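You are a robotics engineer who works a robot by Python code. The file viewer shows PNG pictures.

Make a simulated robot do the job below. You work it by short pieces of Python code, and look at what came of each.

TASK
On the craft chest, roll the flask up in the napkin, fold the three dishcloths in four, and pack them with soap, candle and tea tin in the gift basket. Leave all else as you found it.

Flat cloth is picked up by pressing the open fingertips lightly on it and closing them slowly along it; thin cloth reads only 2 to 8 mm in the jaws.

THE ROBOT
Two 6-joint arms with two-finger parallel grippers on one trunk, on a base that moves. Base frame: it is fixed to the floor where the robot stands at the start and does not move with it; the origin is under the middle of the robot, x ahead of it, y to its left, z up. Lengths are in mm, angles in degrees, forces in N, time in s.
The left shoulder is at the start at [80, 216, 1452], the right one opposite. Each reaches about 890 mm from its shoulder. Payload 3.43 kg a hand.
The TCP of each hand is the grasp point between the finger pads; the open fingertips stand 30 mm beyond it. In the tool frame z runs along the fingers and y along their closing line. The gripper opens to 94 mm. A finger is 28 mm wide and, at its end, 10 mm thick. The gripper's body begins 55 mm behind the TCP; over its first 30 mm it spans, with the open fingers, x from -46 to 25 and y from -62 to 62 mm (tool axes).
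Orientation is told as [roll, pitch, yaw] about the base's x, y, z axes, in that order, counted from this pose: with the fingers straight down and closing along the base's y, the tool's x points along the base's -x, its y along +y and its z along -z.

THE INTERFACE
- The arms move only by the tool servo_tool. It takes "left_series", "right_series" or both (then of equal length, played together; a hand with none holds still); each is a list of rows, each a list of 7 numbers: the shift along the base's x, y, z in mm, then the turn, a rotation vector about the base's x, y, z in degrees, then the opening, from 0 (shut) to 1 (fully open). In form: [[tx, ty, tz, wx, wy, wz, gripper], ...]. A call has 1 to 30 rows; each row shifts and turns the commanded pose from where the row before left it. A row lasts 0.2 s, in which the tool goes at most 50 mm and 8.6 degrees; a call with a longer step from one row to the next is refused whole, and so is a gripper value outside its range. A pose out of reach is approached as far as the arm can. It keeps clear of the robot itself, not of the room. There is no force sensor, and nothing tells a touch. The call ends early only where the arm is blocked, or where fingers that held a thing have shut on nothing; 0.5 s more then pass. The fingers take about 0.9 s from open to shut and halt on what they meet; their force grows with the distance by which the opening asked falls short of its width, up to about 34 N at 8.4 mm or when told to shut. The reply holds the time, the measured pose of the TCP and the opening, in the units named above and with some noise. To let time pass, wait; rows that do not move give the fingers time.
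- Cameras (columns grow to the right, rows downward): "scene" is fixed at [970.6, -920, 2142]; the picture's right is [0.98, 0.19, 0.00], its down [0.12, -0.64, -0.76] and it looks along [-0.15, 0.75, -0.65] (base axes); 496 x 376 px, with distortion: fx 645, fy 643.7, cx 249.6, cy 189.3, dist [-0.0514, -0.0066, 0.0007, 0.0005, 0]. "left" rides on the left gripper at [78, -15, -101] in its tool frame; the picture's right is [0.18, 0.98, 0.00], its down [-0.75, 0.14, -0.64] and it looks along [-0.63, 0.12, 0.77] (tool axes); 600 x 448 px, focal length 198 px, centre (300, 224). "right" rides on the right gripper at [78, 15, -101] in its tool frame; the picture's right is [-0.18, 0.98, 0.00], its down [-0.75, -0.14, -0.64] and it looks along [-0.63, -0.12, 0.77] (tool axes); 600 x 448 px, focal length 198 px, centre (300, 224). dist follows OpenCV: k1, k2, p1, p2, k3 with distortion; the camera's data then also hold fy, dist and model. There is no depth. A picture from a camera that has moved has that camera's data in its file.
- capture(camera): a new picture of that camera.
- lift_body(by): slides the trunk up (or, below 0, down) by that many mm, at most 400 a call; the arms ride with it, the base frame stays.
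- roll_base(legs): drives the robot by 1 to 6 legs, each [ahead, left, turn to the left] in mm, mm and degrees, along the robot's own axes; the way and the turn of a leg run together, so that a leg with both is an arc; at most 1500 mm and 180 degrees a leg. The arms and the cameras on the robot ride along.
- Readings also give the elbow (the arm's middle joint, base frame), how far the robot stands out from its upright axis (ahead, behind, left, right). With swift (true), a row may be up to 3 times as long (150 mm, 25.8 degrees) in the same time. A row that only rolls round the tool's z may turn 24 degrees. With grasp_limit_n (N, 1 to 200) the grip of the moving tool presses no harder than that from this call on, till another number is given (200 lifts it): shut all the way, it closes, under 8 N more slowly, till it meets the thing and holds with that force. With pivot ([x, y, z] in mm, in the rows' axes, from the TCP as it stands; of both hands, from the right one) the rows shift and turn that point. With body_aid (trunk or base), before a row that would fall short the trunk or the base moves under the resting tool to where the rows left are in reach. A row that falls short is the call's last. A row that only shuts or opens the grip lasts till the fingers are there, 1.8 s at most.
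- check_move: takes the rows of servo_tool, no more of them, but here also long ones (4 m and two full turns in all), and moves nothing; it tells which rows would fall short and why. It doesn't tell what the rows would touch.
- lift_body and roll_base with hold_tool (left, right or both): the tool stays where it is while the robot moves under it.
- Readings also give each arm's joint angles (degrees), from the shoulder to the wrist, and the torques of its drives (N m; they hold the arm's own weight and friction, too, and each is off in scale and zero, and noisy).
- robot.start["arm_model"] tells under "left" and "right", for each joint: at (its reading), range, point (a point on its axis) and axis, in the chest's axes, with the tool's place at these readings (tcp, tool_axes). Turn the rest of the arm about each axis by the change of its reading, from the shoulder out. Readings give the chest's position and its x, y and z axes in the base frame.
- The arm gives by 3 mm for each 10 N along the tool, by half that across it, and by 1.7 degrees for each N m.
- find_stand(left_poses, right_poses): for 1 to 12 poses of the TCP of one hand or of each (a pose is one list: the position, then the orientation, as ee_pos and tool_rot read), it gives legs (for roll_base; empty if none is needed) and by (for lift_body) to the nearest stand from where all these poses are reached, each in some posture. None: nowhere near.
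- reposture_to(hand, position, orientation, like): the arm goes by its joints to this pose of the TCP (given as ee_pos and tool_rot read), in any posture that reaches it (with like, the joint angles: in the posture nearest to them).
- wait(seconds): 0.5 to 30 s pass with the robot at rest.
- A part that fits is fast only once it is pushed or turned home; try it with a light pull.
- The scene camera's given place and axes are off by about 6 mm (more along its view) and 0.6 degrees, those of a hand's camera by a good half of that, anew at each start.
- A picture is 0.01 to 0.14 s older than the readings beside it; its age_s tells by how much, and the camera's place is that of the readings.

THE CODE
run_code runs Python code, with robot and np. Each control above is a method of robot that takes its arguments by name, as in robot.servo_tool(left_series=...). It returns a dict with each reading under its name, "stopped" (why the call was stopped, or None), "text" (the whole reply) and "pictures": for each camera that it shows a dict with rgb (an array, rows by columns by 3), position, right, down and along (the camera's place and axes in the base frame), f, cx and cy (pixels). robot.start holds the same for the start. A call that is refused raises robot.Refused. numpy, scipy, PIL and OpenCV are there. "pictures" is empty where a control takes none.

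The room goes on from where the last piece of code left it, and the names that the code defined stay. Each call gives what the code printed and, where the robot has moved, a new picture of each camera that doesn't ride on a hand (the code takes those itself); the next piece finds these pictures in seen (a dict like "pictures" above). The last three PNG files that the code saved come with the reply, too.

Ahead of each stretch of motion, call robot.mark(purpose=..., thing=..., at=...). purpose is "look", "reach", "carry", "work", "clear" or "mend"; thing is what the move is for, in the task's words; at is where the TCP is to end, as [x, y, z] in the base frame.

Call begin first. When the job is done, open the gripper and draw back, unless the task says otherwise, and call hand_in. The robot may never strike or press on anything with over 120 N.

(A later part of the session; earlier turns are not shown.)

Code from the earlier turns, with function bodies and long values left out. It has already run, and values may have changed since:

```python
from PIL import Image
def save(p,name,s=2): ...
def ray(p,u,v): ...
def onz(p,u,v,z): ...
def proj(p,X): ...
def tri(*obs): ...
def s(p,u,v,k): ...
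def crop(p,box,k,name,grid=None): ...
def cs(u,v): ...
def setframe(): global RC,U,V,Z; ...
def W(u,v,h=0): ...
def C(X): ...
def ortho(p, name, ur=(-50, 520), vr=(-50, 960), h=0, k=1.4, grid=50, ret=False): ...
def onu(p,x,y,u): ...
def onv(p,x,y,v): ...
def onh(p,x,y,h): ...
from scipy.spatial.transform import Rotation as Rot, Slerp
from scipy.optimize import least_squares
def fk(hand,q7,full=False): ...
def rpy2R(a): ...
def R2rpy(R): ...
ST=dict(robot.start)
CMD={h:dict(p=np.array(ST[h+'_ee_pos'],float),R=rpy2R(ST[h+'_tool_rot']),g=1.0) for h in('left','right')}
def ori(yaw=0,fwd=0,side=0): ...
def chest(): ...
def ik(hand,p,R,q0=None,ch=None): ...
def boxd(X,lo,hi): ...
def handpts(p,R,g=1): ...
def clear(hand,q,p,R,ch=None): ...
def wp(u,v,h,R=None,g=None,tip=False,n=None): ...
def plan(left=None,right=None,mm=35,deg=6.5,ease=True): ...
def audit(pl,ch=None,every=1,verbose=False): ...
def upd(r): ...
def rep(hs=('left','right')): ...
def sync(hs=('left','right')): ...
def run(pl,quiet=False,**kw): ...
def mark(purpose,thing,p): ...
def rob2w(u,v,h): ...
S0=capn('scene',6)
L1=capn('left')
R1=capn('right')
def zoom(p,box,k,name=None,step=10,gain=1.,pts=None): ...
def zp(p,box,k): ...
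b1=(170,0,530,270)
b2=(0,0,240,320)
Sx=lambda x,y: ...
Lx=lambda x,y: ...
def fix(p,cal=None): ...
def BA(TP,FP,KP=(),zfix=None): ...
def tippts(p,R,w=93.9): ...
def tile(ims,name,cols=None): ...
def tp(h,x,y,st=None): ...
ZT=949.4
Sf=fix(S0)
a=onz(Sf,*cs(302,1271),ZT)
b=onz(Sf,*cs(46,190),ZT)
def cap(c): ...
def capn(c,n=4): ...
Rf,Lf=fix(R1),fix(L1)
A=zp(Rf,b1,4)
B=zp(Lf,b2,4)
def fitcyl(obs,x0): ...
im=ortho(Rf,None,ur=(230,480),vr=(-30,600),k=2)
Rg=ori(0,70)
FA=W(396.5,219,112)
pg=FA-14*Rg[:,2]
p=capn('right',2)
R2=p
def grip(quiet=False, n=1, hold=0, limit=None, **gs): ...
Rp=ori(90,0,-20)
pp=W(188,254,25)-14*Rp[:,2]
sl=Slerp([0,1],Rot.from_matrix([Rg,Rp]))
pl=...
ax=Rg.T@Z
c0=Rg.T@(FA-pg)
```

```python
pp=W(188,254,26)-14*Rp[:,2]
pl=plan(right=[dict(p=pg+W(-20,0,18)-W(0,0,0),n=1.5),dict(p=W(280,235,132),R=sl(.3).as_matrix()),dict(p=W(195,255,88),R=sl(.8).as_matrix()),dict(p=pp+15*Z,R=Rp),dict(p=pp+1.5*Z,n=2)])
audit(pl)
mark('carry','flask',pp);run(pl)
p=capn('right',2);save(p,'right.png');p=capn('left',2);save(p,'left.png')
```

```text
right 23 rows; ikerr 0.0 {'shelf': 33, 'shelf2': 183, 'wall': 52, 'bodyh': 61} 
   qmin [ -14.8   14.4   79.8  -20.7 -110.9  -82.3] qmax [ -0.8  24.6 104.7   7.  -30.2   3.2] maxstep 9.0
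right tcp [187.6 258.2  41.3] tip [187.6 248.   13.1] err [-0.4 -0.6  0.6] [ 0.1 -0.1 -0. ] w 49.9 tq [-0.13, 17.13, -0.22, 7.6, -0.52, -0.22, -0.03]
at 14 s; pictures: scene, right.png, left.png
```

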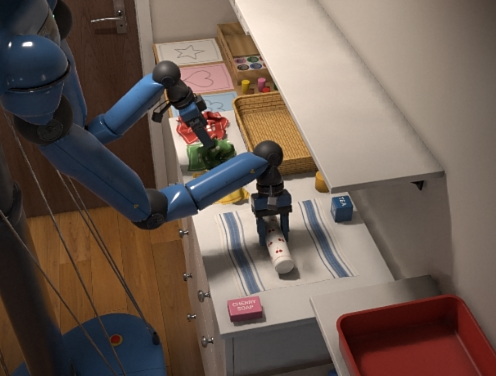

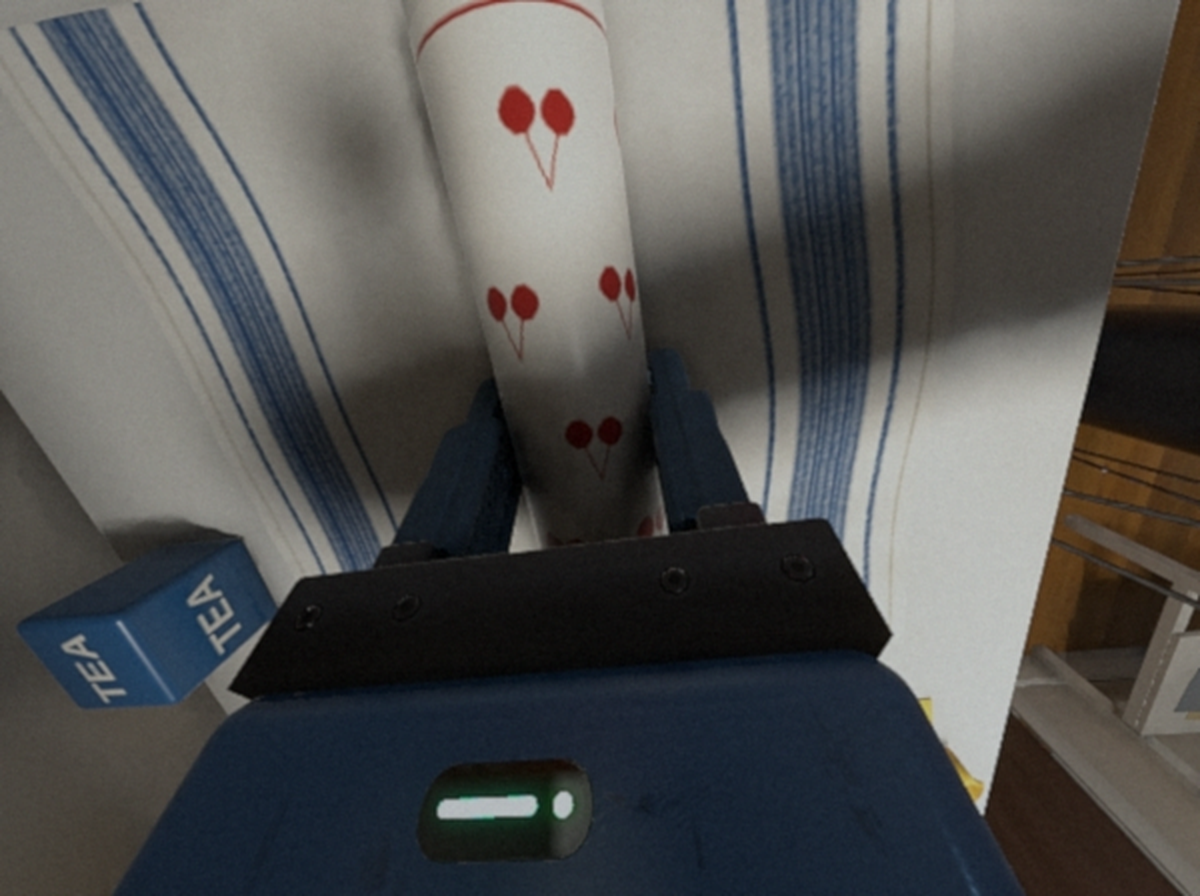

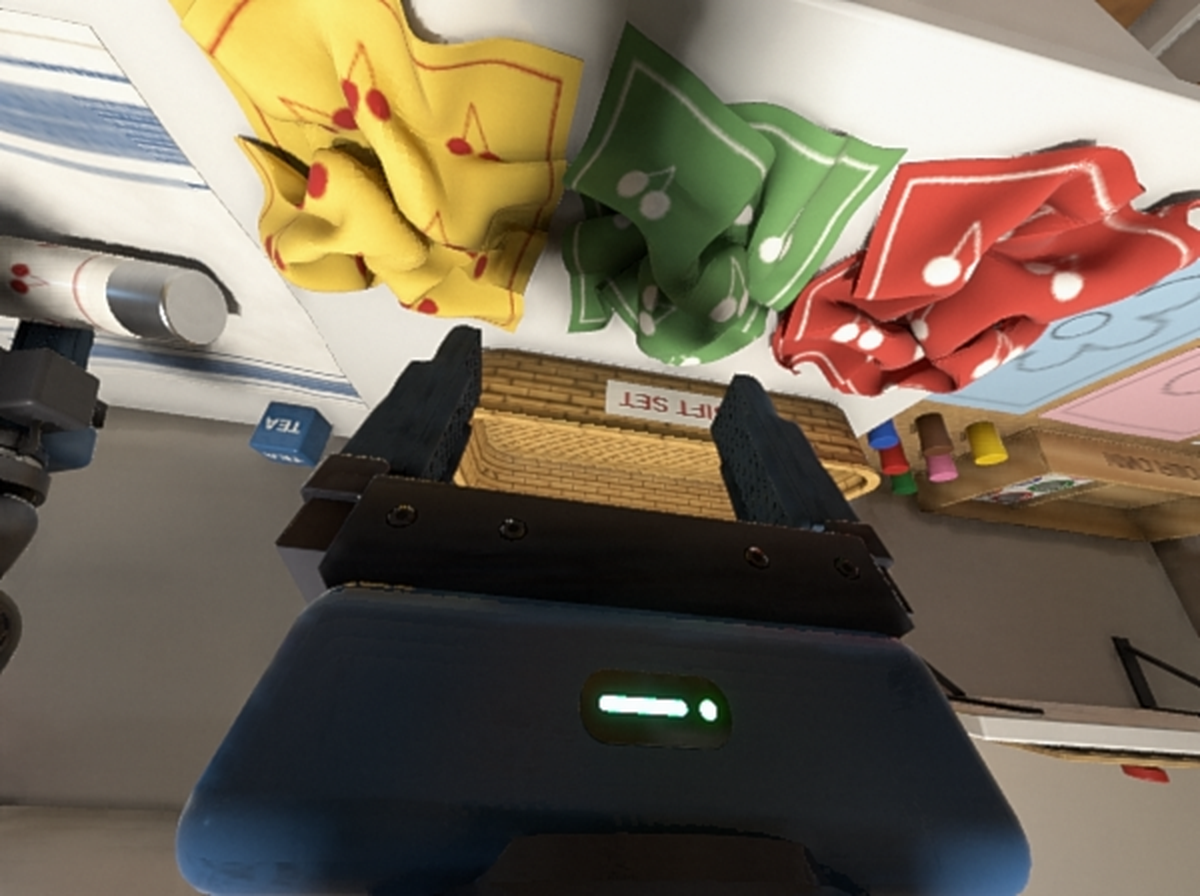

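```python
run(plan(right=[dict(p=pp-2*Z,n=1)]))
def still(n=3):
    a=[]
    for i in range(n):
        upd(robot.capture(camera='scene'));a.append(np.r_[ST['left_ee_pos'],ST['right_ee_pos'],ST['left_joint torques'],ST['right_joint torques']])
    a=np.mean(a,0)
    print('L',C(a[:3]),(a[:3]-CMD['left']['p'])@RC,a[6:13].round(2).tolist(),'\nR',C(a[3:6]),(a[3:6]-CMD['right']['p'])@RC,a[13:].round(2).tolist())
still()
```

```text
Traceback (most recent call last):
  File "code17", line 2, in <module>
    run(plan(right=[dict(p=pp-2*Z,n=1)]))
        ~~~~^^^^^^^^^^^^^^^^^^^^^^^^^^^^
  File "code7", line 65, in plan
    sk=np.r_[0,np.cumsum(cs_[h])];sk/=sk[-1]
                                  ^^^^^^^^^^
numpy._core._exceptions._UFuncOutputCastingError: Cannot cast ufunc 'divide' output from dtype('float64') to dtype('int64') with casting rule 'same_kind'
at 14 s; pictures: none, as the robot has not moved
```

```python
_plan=plan
def plan(left=None,right=None,**k):
    for ws in(left,right):
        for w in ws or []:
            if w.get('n') is not None: w['n']=float(w['n'])
    return _plan(left,right,**k)
run(plan(right=[dict(p=pp-2*Z,n=1)]))
def still(n=3):
    a=[]
    for i in range(n):
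        upd(robot.capture(camera='scene'));a.append(np.r_[ST['left_ee_pos'],ST['right_ee_pos'],ST['left_joint torques'],ST['right_joint torques']])
    a=np.mean(a,0)
    print('L',C(a[:3]),(a[:3]-CMD['left']['p'])@RC,a[6:13].round(2).tolist(),'\nR',C(a[3:6]),(a[3:6]-CMD['right']['p'])@RC,a[13:].round(2).tolist())
still()
```

```text
right tcp [186.9 258.5  37.5] tip [187.  248.3   9.3] err [-1.1 -0.3  0.3] [ 0.1 -0.1 -0.1] w 49.9 tq [0.47, 17.58, 0.38, 7.36, -0.61, -0.13, -0.1]
L [ 68.2 617.8 137.8] [-0.4 -0.6  0.4] [0.02, 5.69, -0.47, 6.74, 0.08, 0.58, 0.02] 
R [186.9 258.5  37.5] [-1.1 -0.3  0.3] [0.47, 17.58, 0.38, 7.36, -0.61, -0.13, -0.1]
at 15 s; pictures: scene
```

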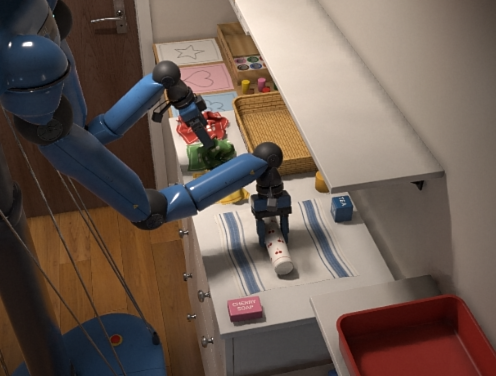

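```python
pa=capn('left',3)
mark('clear','flask',pp)
grip(right=.68,hold=1)
pb=capn('left',3)
tile([zoom(pa,(0,100,140,200),8),zoom(pb,(0,100,140,200),8)],'a.png',1)
still()
```

```text
right tcp [187.3 258.6  38.2] tip [187.3 248.4  10. ] err [-0.7 -0.2  1. ] [ 0.1 -0.1 -0.1] w 63.9 tq [-0.6, 16.18, 0.15, 6.95, -0.55, -0.24, -0.08]
L [ 68.1 617.8 137.8] [-0.5 -0.6  0.4] [-0.03, 5.69, -0.53, 6.72, 0.09, 0.56, 0.03] 
R [187.3 258.6  38.2] [-0.7 -0.2  1. ] [-0.6, 16.18, 0.15, 6.95, -0.55, -0.24, -0.08]
at 16 s; pictures: scene, a.png
```

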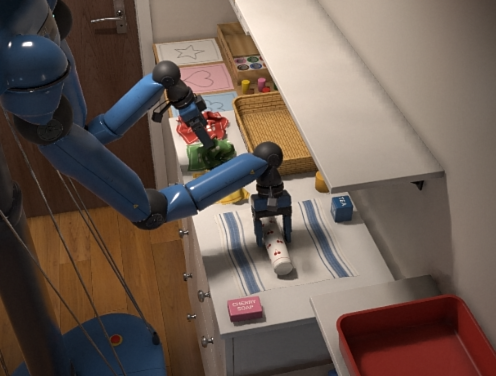

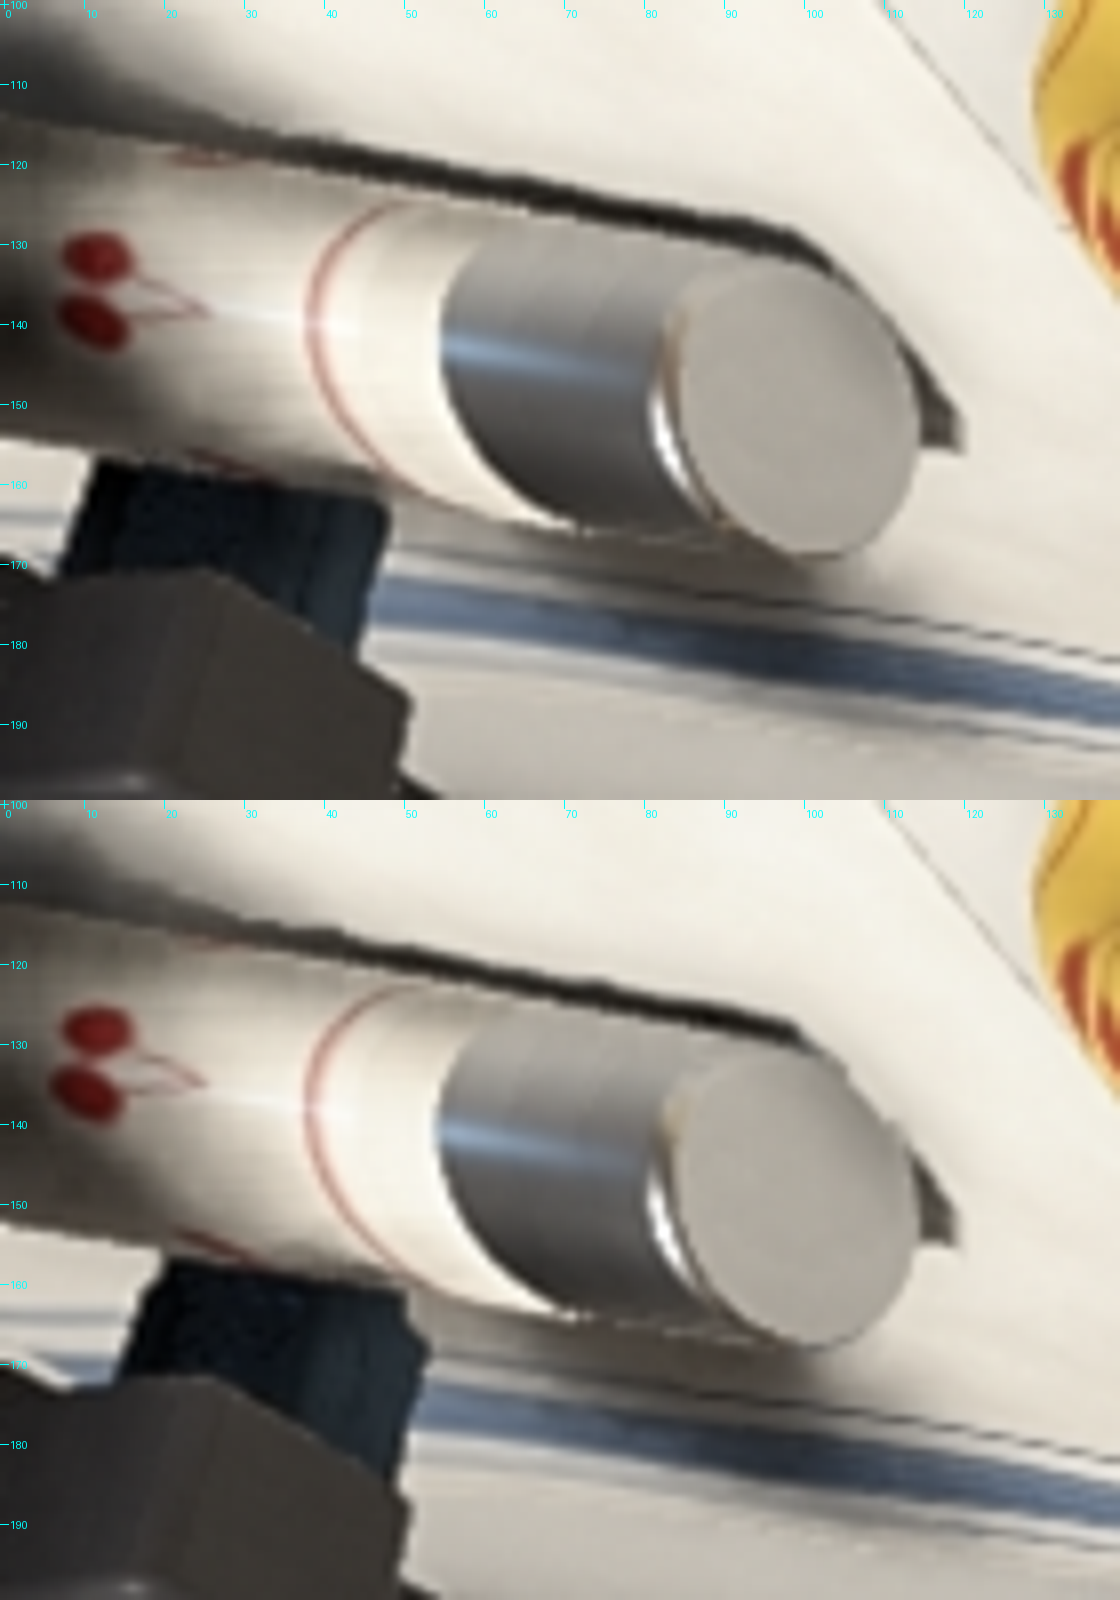

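```python
G=lambda mm:mm/94.
RL,RR=ori(-90),ori(90)
pl=plan(right=[dict(p=CMD['right']['p']-48*Rp[:,2],n=2),wp(130,205,62,ori(90,10,-8),G(45),tip=True),wp(77,172,22,ori(90,2),G(32),tip=True),wp(77,172,6,RR,tip=True,n=2)],
        left=[wp(72,560,112,ori(-18,22),1,tip=True),wp(76,400,72,ori(-70,10),G(50),tip=True),wp(77,332,22,ori(-90,2),G(32),tip=True),wp(77,332,6,RL,tip=True,n=2)])
audit(pl)
def gap(pl):
    ds=[]
    for i in range(len(pl['left']['p'])):
        a,b=[np.r_[handpts(pl[h]['p'][i],pl[h]['R'][i],pl[h]['g'][i])] for h in('left','right')]
        wa,wb=[pl[h]['p'][i]-205*pl[h]['R'][i][:,2] for h in('left','right')]
        ds.append(min(np.linalg.norm(a[:,None]-b[None],axis=2).min(),np.linalg.norm(wa-wb)-96))
    return round(min(ds))
print(gap(pl))
```

```text
left 18 rows; ikerr 3.5 {'shelf': 122, 'shelf2': 334, 'wall': 323, 'bodyh': 88} 
   qmin [ -39.7   -3.5   87.1   -6.6 -115.   -50.5] qmax [  -5.3   21.1  135.8   -0.  -107.9    1.1] maxstep 6.7
right 18 rows; ikerr 1.2 {'shelf': 29, 'shelf2': 137, 'wall': 212, 'bodyh': 83} 
   qmin [ -16.6    4.6   81.3  -21.3 -115.   -95.1] qmax [   4.7   26.2  114.5    0.1 -110.   -81.6] maxstep 3.7
62
at 16 s; pictures: none, as the robot has not moved
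```

```python
mark('clear','flask',CMD['right']['p']+52*Z)
r=robot.lift_body(by=52);upd(r)
for h in CMD: CMD[h]['p']=CMD[h]['p']+52*Z
rep();print(ST['chest position'],ST['trunk travel left (down, up)'])
pl=plan(right=[wp(150,228,66,ori(90,4,-12),G(55),tip=True),wp(100,190,52,ori(90,3,-4),G(40),tip=True),wp(77,172,22,RR,G(32),tip=True),wp(77,172,6,RR,tip=True,n=2)],
        left=[wp(76,540,130,ori(-25,20),G(80),tip=True),wp(76,400,70,ori(-70,6),G(50),tip=True),wp(77,332,22,RL,G(32),tip=True),wp(77,332,6,RL,tip=True,n=2)])
audit(pl);print(gap(pl))
```

```text
left tcp [ 68.2 618.2 189.5] tip [ 81.  618.1 162.4] err [-0.3 -0.2  0.1] [-0.  -0.1  0. ] w 93.9 tq [-0.05, 6.08, -0.52, 7.01, 0.07, 0.48, 0.01]
right tcp [187.6 258.7  89.2] tip [187.5 248.5  61. ] err [-0.4 -0.1  0. ] [ 0.1 -0.  -0.1] w 63.9 tq [-0.14, 17.03, -0.2, 7.32, -0.56, -0.29, -0.08]
[219.0, 185.0, 1502.8] [-835.0, 5.0]
left 18 rows; ikerr 0.0 {'shelf': 114, 'shelf2': 334, 'wall': 321, 'bodyh': 91} 
   qmin [ -39.1   -3.7   79.4   -6.4 -110.   -50.5] qmax [ -5.1  20.1 135.2  -0.  -99.4   1.1] maxstep 7.1
right 18 rows; ikerr 0.0 {'shelf': 25, 'shelf2': 137, 'wall': 218, 'bodyh': 91} 
   qmin [ -14.3    3.3   82.9  -19.7 -110.2  -95.1] qmax [   4.6   22.8  106.6   -0.  -105.1  -82. ] maxstep 4.8
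64
at 17 s; pictures: scene
```

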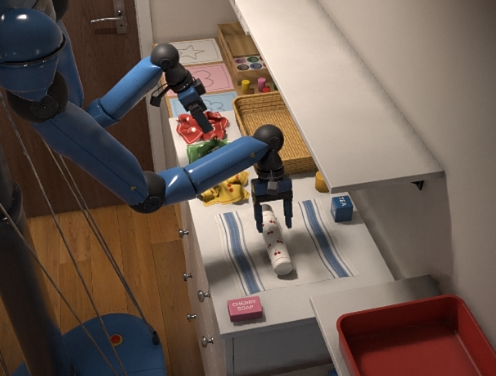

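```python
L2=capn('left');save(L2,'l2.png')
mark('reach','napkin',W(77,172,30));run(pl);still()
L3=capn('left');R3=capn('right')
tile([ortho(L3,None,ur=(-20,260),vr=(200,480),k=2.5),ortho(R3,None,ur=(-20,260),vr=(20,300),k=2.5)],'o.png')
tile([Image.fromarray(L3['rgb']),Image.fromarray(R3['rgb'])],'a.png')
```

```text
left tcp [ 76.6 331.2  36.3] tip [ 76.5 331.3   6.3] err [-0.4 -0.8  0.3] [ 0.2  0.1 -0. ] w 31.0 tq [0.15, 14.16, -0.49, 7.58, 0.08, 0.02, 0.04]
right tcp [ 76.7 171.6  36.7] tip [ 76.5 171.7   6.7] err [-0.3 -0.4  0.7] [0.1 0.3 0.1] w 31.9 tq [0.13, 10.43, 0.05, 7.36, -0.14, -0.13, -0.04]
L [ 76.6 331.2  36.3] [-0.4 -0.8  0.3] [0.15, 14.16, -0.49, 7.58, 0.08, 0.02, 0.04] 
R [ 76.7 171.6  36.7] [-0.3 -0.4  0.7] [0.13, 10.43, 0.05, 7.36, -0.14, -0.13, -0.04]
at 21 s; pictures: scene, l2.png, o.png, a.png
```

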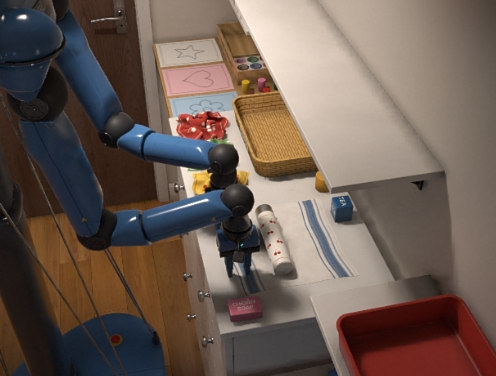

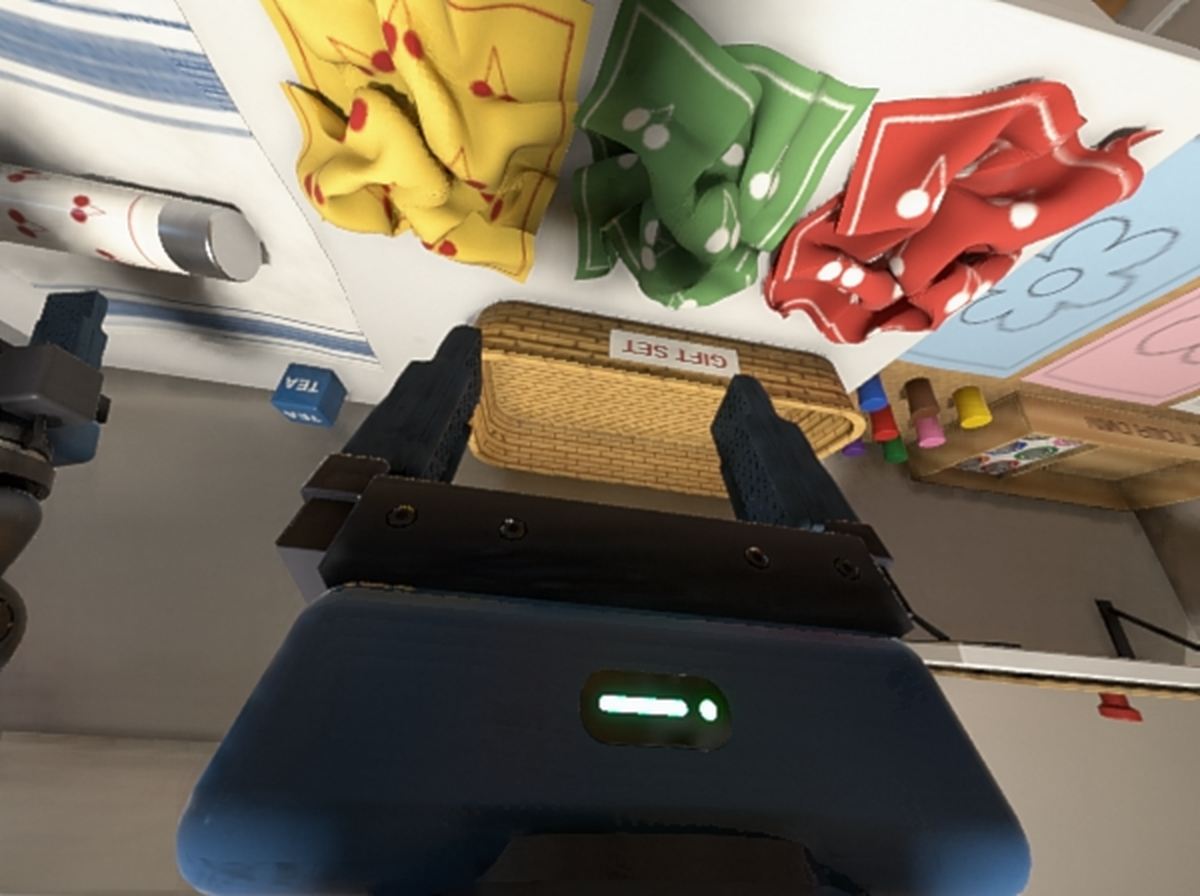

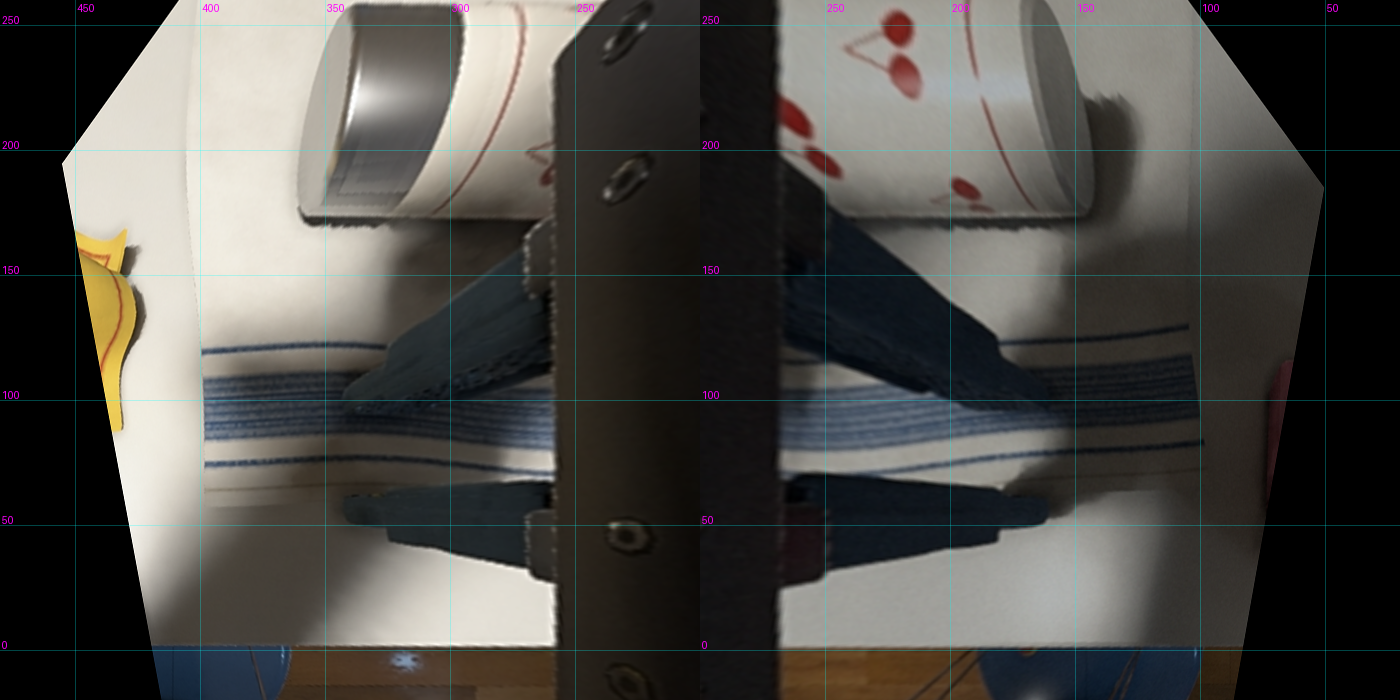

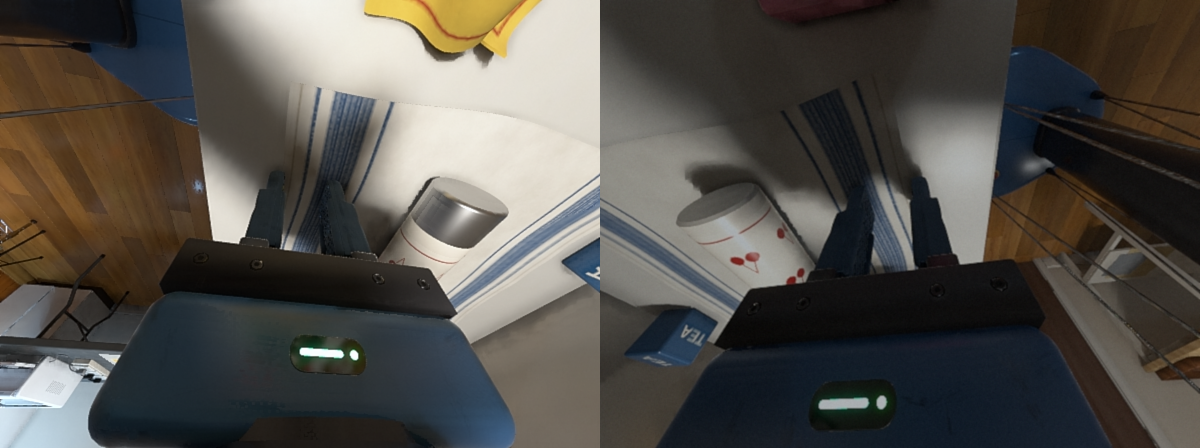

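```python
run(plan(left=[wp(81,332,-1.5,tip=True,n=2)],right=[wp(81,172,-1.5,tip=True,n=2)]))
```

```text
left tcp [ 79.4 331.4  31.8] tip [ 79.4 331.4   1.8] err [-1.6 -0.6  3.3] [ 0.1  0.1 -0. ] w 31.0 tq [0.65, 12.13, -0.53, 5.38, 0.03, 0.44, -0.02]
right tcp [ 79.2 172.1  31.9] tip [ 79.1 172.2   1.9] err [-1.8  0.1  3.4] [0.1 0.1 0.1] w 31.9 tq [-0.64, 9.62, 0.12, 6.22, -0.05, -0.15, -0.01]
at 22 s; pictures: scene
```

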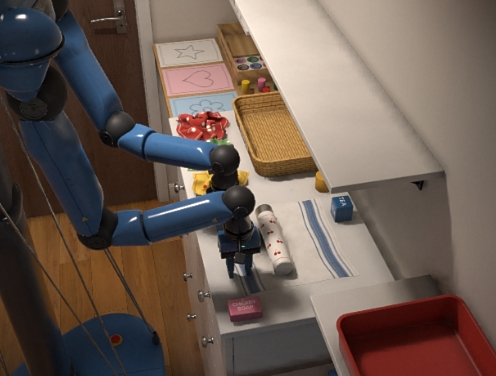

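```python
def pinch(shift,dz=0,step=7,hold=2,quiet=False):
    # shift: hand -> world vector by which the hand goes while the jaws close
    n=max(int(np.ceil(CMD[h]['g']*94/step)) for h in shift);pl={}
    for h,sv in shift.items():
        g0=CMD[h]['g'];gg=np.linspace(g0,0,n+1)[1:];gg[gg<G(9)]=0
        gg=np.r_[gg,[0]*(1+hold)]
        fr=np.r_[0,np.linspace(0,1,n+1)[1:],[1]*hold]
        pp=CMD[h]['p']+fr[:,None]*np.array(sv)+dz*Z
        pl[h]=dict(rows=np.c_[np.diff(np.r_[[CMD[h]['p']],pp],axis=0),np.zeros((len(gg),3)),gg],p=pp,R=np.tile(CMD[h]['R'],(len(gg),1,1)),g=gg)
    return run(pl,quiet)
def both(name='a.png',k=2,n=2,box=(100,40,500,340)):
    a,b=capn('left',n),capn('right',n)
    tile([zoom(a,box,k,step=50),zoom(b,box,k,step=50,gain=1.5)],name);return a,b
mark('work','napkin',W(93,172,32))
pinch(dict(left=12*U,right=12*U),dz=1.0)
L4,R4=both()
```

```text
left tcp [ 91.8 330.5  31.9] tip [ 91.7 330.4   1.9] err [-1.2 -1.5  2.4] [-0.2  0.1 -0.1] w 7.8 tq [0.64, 12.69, -0.52, 6.02, -0.2, 0.17, -0.01]
right tcp [ 92.2 171.6  32. ] tip [ 92.1 171.7   2. ] err [-0.8 -0.4  2.5] [0.2 0.1 0.1] w 0.0 tq [0.0, 10.43, -0.27, 5.95, -0.12, 0.08, 0.01]
at 24 s; pictures: scene, a.png
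```

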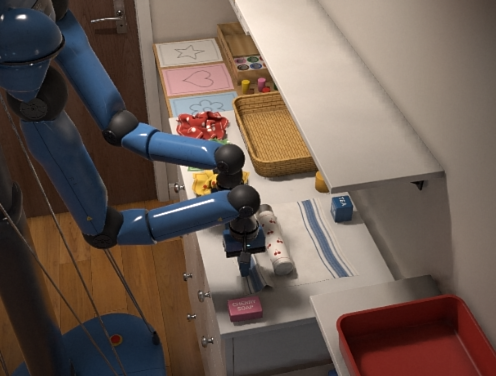

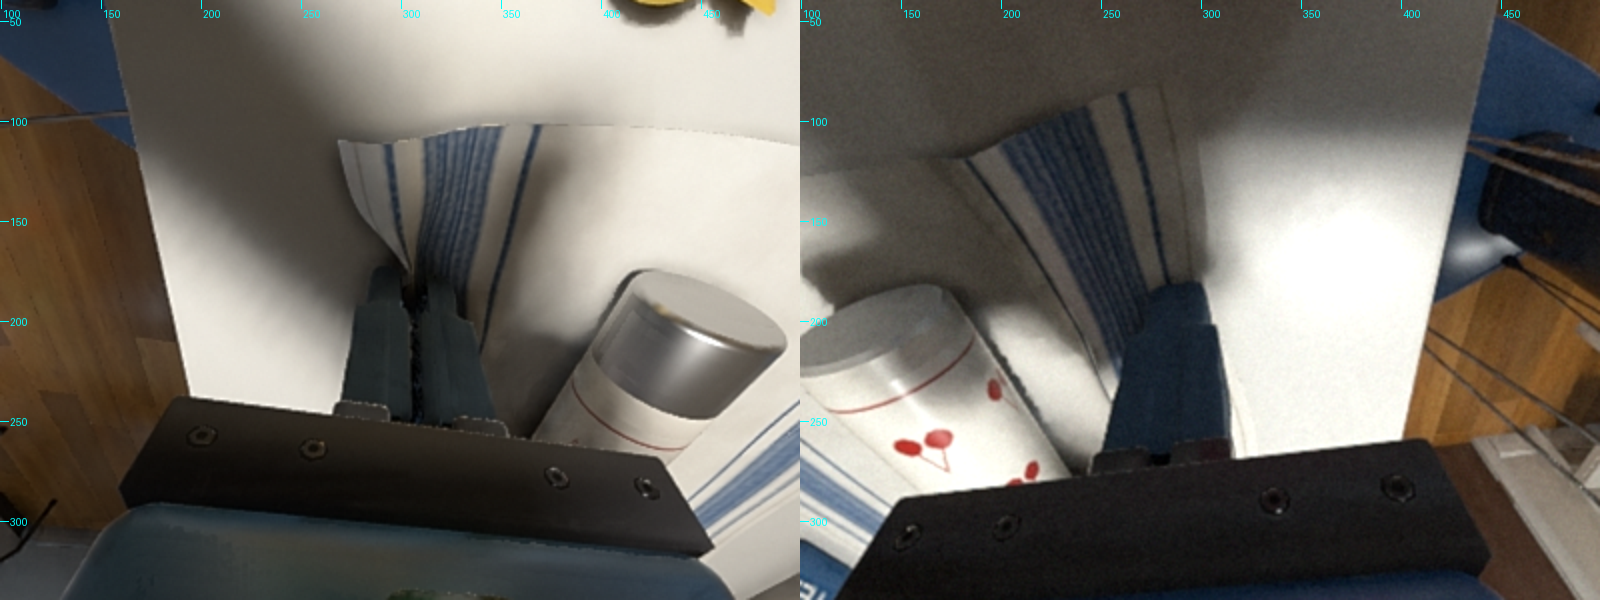

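```python
def bright(im,g): return im.point(lambda v:min(255,int(v*g)))
tile([ortho(L4,None,ur=(20,200),vr=(240,440),k=3.5,grid=20),bright(ortho(R4,None,ur=(20,200),vr=(60,260),k=3.5,grid=20),1.5)],'o.png')
Sn=capn('scene');zoom(Sn,(200,190,330,320),8,'b.png')
```

```text
at 24 s; pictures: o.png, b.png
```

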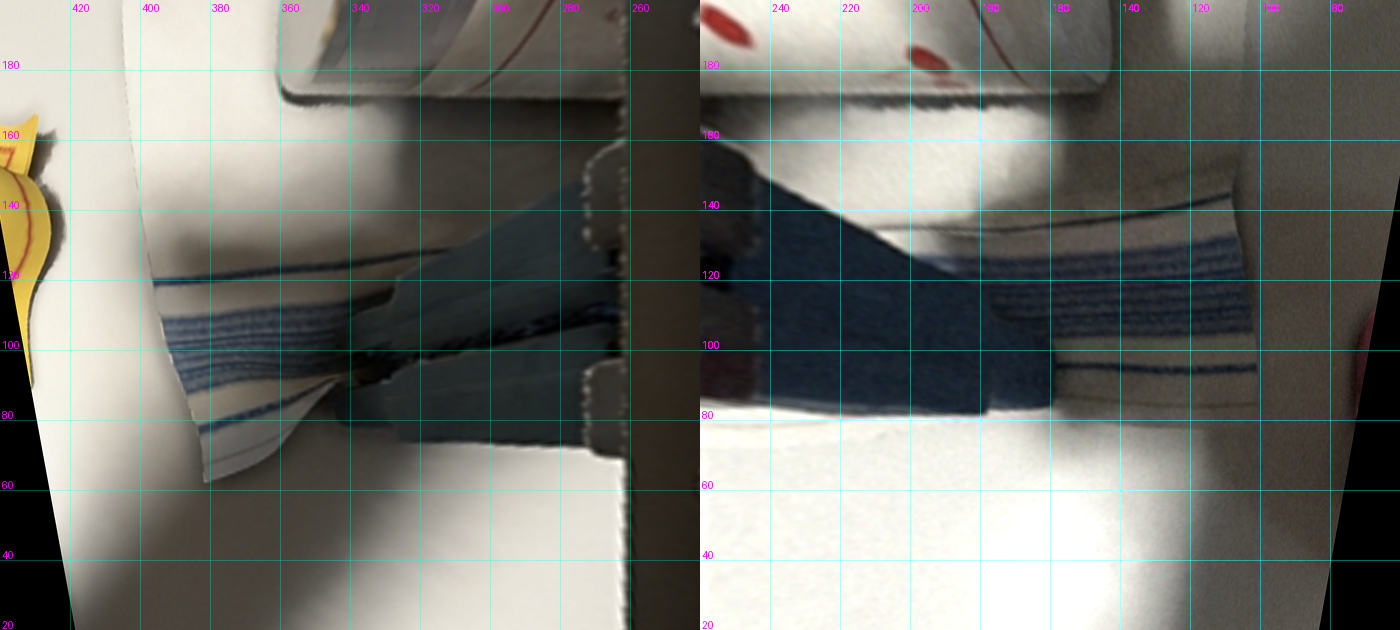

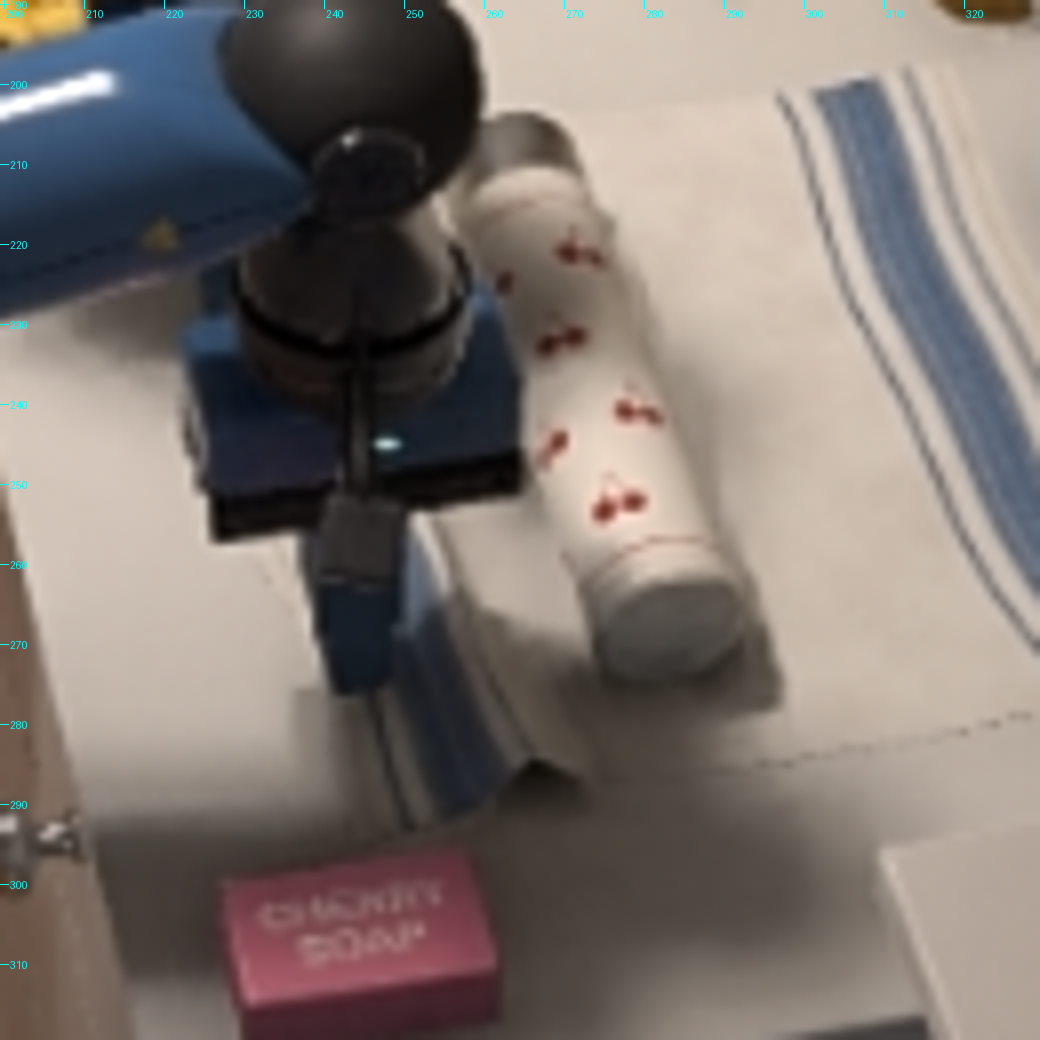

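```python
mark('mend','napkin',W(96,172,30))
run(plan(right=[wp(93,172,14,None,G(12),tip=True,n=1),wp(96,172,14,None,G(52),tip=True,n=2),wp(96,172,10,None,G(52),tip=True,n=1),wp(96,172,-1,tip=True,n=2)],ease=False))
R5=capn('right',2)
pinch(dict(right=8*U),dz=.5)
R6=capn('right',2)
tile([zoom(R5,(100,40,500,340),2,gain=1.5,step=50),zoom(R6,(100,40,500,340),2,gain=1.5,step=50)],'a.png')
```

```text
right tcp [ 94.7 171.6  31.9] tip [ 94.7 171.7   1.9] err [-1.3 -0.4  2.9] [0.2 0.  0.1] w 51.5 tq [0.13, 9.74, 0.06, 5.28, -0.12, 0.0, -0.03]
right tcp [102.5 171.6  32. ] tip [102.6 171.7   2. ] err [-1.5 -0.4  2.5] [ 0.1 -0.1  0.1] w 1.9 tq [0.0, 9.91, 0.02, 6.18, -0.09, 0.07, -0.07]
at 34 s; pictures: scene, a.png
```

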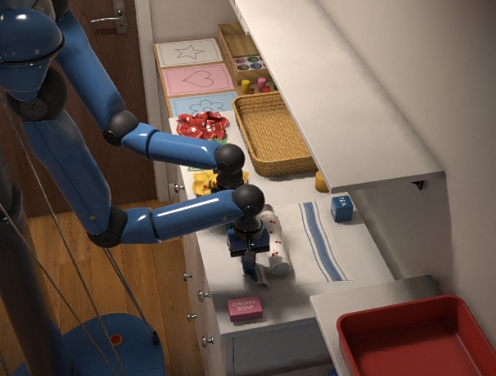

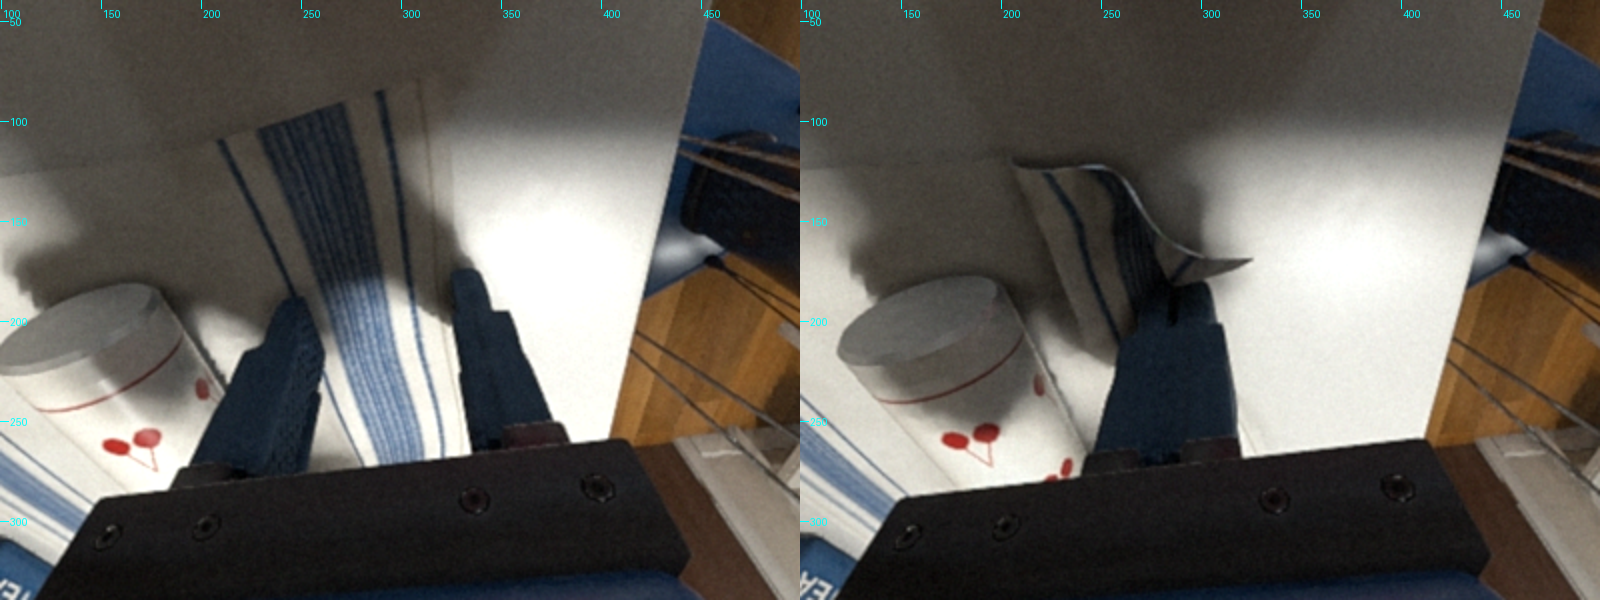

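```python
def uhline(p,x,y):
    o,d=ray(p,x,y);return C(o)[[0,2]],(d@RC)[[0,2]]
def isect(a,b):
    t=np.linalg.solve(np.c_[a[1],-b[1]],b[0]-a[0]);return a[0]+t[0]*a[1]
zoom(L2,(440,280,600,380),8,'a.png',gain=1.3)
zoom(Sf,(215,0,300,80),10,'b.png')
top=uhline(*s(Sf,992,565,3))
for y in(642,660,675,684): print(y,isect(top,uhline(*s(L2,1100,y,2))),isect(uhline(*s(L2,1100,y,2)),uhline(*s(Lf,1100,y+80,2))))
path=[(100,24),(119,61),(160,80),(200,72),(226,57),(241,41)]
pl=plan(left=[wp(u,332,h,ori(-90,0,-8*i/5),tip=True) for i,(u,h) in enumerate(path)],right=[wp(u+(5 if i==0 else 0),172,h,RR,tip=True) for i,(u,h) in enumerate(path)],mm=20)
audit(pl);print(gap(pl))
```

```text
642 [308.1 215.9] [223.  223.7]
660 [300.5 232.7] [233.8 235.8]
675 [294.6 245.7] [242.9 246.2]
684 [291.2 253.1] [248.5 252.6]
left 12 rows; ikerr 0.0 {'shelf': -2, 'shelf2': 332, 'wall': 159, 'bodyh': 94} 
   qmin [ -37.6   22.6   42.     0.  -105.2  -63.6] qmax [-26.5  45.3  79.7   7.2 -83.7 -51.9] maxstep 7.4
right 12 rows; ikerr 0.0 {'shelf': -3, 'shelf2': 117, 'wall': 159, 'bodyh': 94} 
   qmin [   3.     7.7   67.8   -0.  -113.9  -94.7] qmax [  4.2  31.1 101.2  -0.  -99.  -93.5] maxstep 5.9
64
at 34 s; pictures: a.png, b.png
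```

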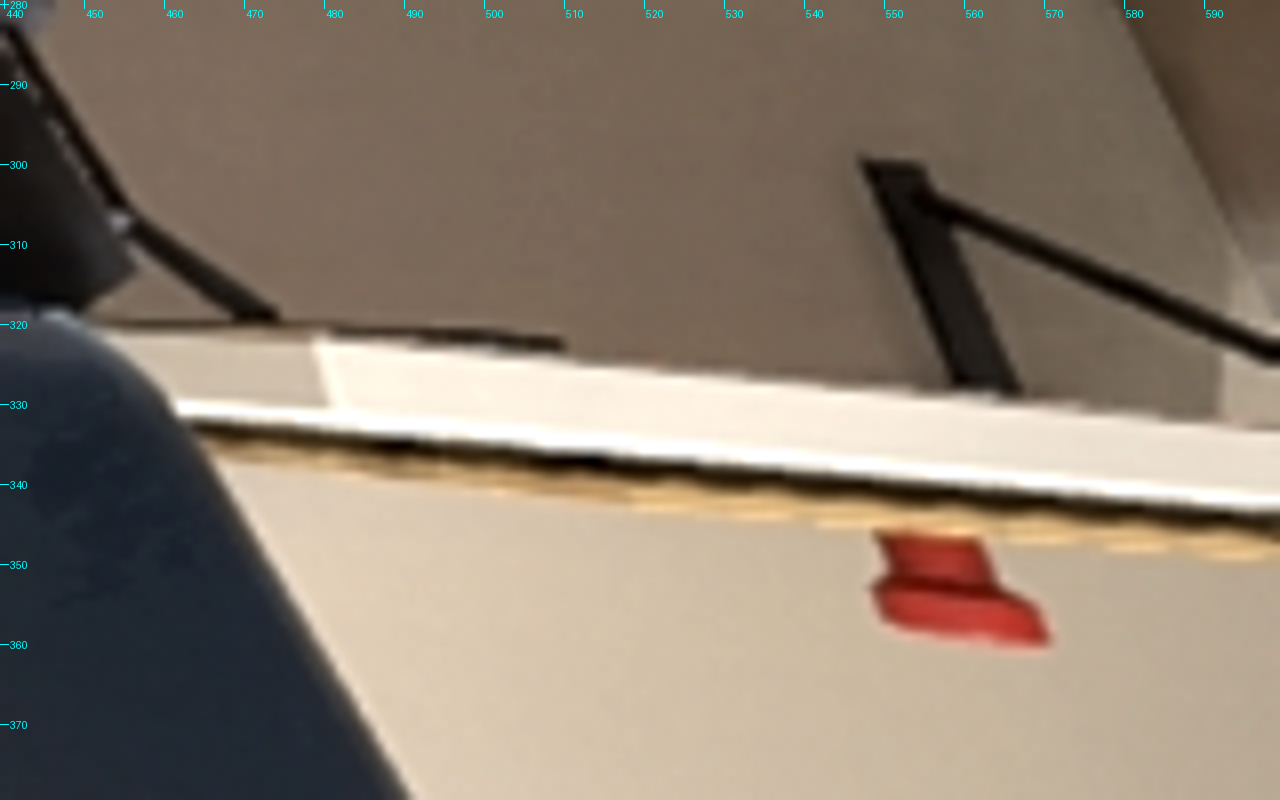

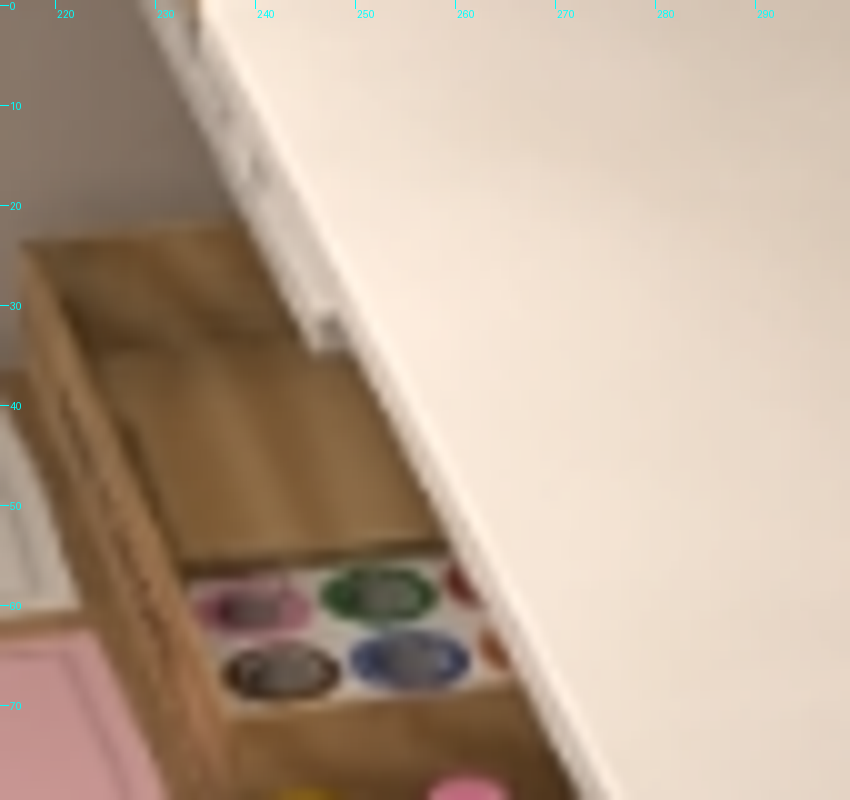

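```python
ls=[uhline(*s(Rf,1000,588,2)),uhline(*s(R2,1000,713,2)),uhline(*s(L2,120,738,2)),uhline(*s(Lf,120,809,2))]
for l in ls: print([(l[0]+l[1]*(uw-l[0][0])/l[1][0]) for uw in(460,470)])
print(isect(ls[0],ls[1]),isect(ls[1],ls[2]))
for uw in (460,470):
    q=onu(*s(Sf,1333,510,3),uw);print('shelf back',q,'front',onh(*s(Sf,992,565,3),q[2]),'under',onu(*s(Sf,1333,531,3),uw))
    q=onu(*s(Sf,1290,826,3),uw);print('shelf2 back',q)
print('shelf3 corner',C(tri((Sf,245.5,34.5),(L2,480.5,330.5))[0]),tri((Sf,245.5,34.5),(L2,480.5,330.5))[1])
print('bracket main',onu(*s(Sf,1262,570,3),465))
```

```text
[array([460., 363.]), array([470. , 369.5])]
[array([460. , 355.5]), array([470. , 369.8])]
[array([460. , 371.5]), array([470. , 373.9])]
[array([460. , 369.2]), array([470. , 372.6])]
[469.6 369.3] [473.5 374.8]
shelf back [460.  -11.5 404.1] front [222.8 -15.3 404.1] under [460.  -17.3 390.9]
shelf2 back [460.  -55.4 143.5]
shelf back [470.    3.3 390.9] front [228.8  -0.5 390.9] under [470.   -2.6 377.4]
shelf2 back [470.  -41.3 125.8]
shelf3 corner [272.1 954.6 244. ] [1.8, 1.8]
bracket main [465.   64.5 288.5]
at 34 s; pictures: none, as the robot has not moved
```

```python
OBS={'shelf':((225,-5,367),(480,905,392)),'shelf2':((186,-900,95),(480,-45,290)),'wall':((466,-900,-900),(600,1500,1500)),'shelf3':((265,940,215),(480,1600,330)),'brk':((340,815,280),(480,855,370))}
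audit(pl)
mark('work','napkin',W(241,172,71));run(pl)
L5,R5=both(box=(0,0,600,448),k=1)
Sn=capn('scene');zoom(Sn,(200,170,360,320),7,'b.png')
```

```text
left 12 rows; ikerr 0.0 {'shelf': 16, 'shelf2': 332, 'wall': 163, 'shelf3': 469, 'brk': 381, 'bodyh': 94} 
   qmin [ -37.6   22.6   42.     0.  -105.2  -63.6] qmax [-26.5  45.3  79.7   7.2 -83.7 -51.9] maxstep 7.4
right 12 rows; ikerr 0.0 {'shelf': 15, 'shelf2': 117, 'wall': 163, 'shelf3': 718, 'brk': 601, 'bodyh': 94} 
   qmin [   3.     7.7   67.8   -0.  -113.9  -94.7] qmax [  4.2  31.1 101.2  -0.  -99.  -93.5] maxstep 5.9
left tcp [241.7 335.2  80.2] tip [241.8 330.9  50.5] err [ 0.7 -0.9  9.5] [-0.3 -0.3 -0.2] w 6.8 tq [0.25, 9.87, -0.53, 2.52, -0.22, -0.08, -0.01]
right tcp [238.1 172.2  73.6] tip [238.2 172.3  43.6] err [-2.9  0.2  2.6] [ 0.2 -0.2  0.1] w 1.6 tq [0.14, 17.37, 0.28, 7.14, -0.31, -0.25, -0.04]
at 37 s; pictures: scene, a.png, b.png
```

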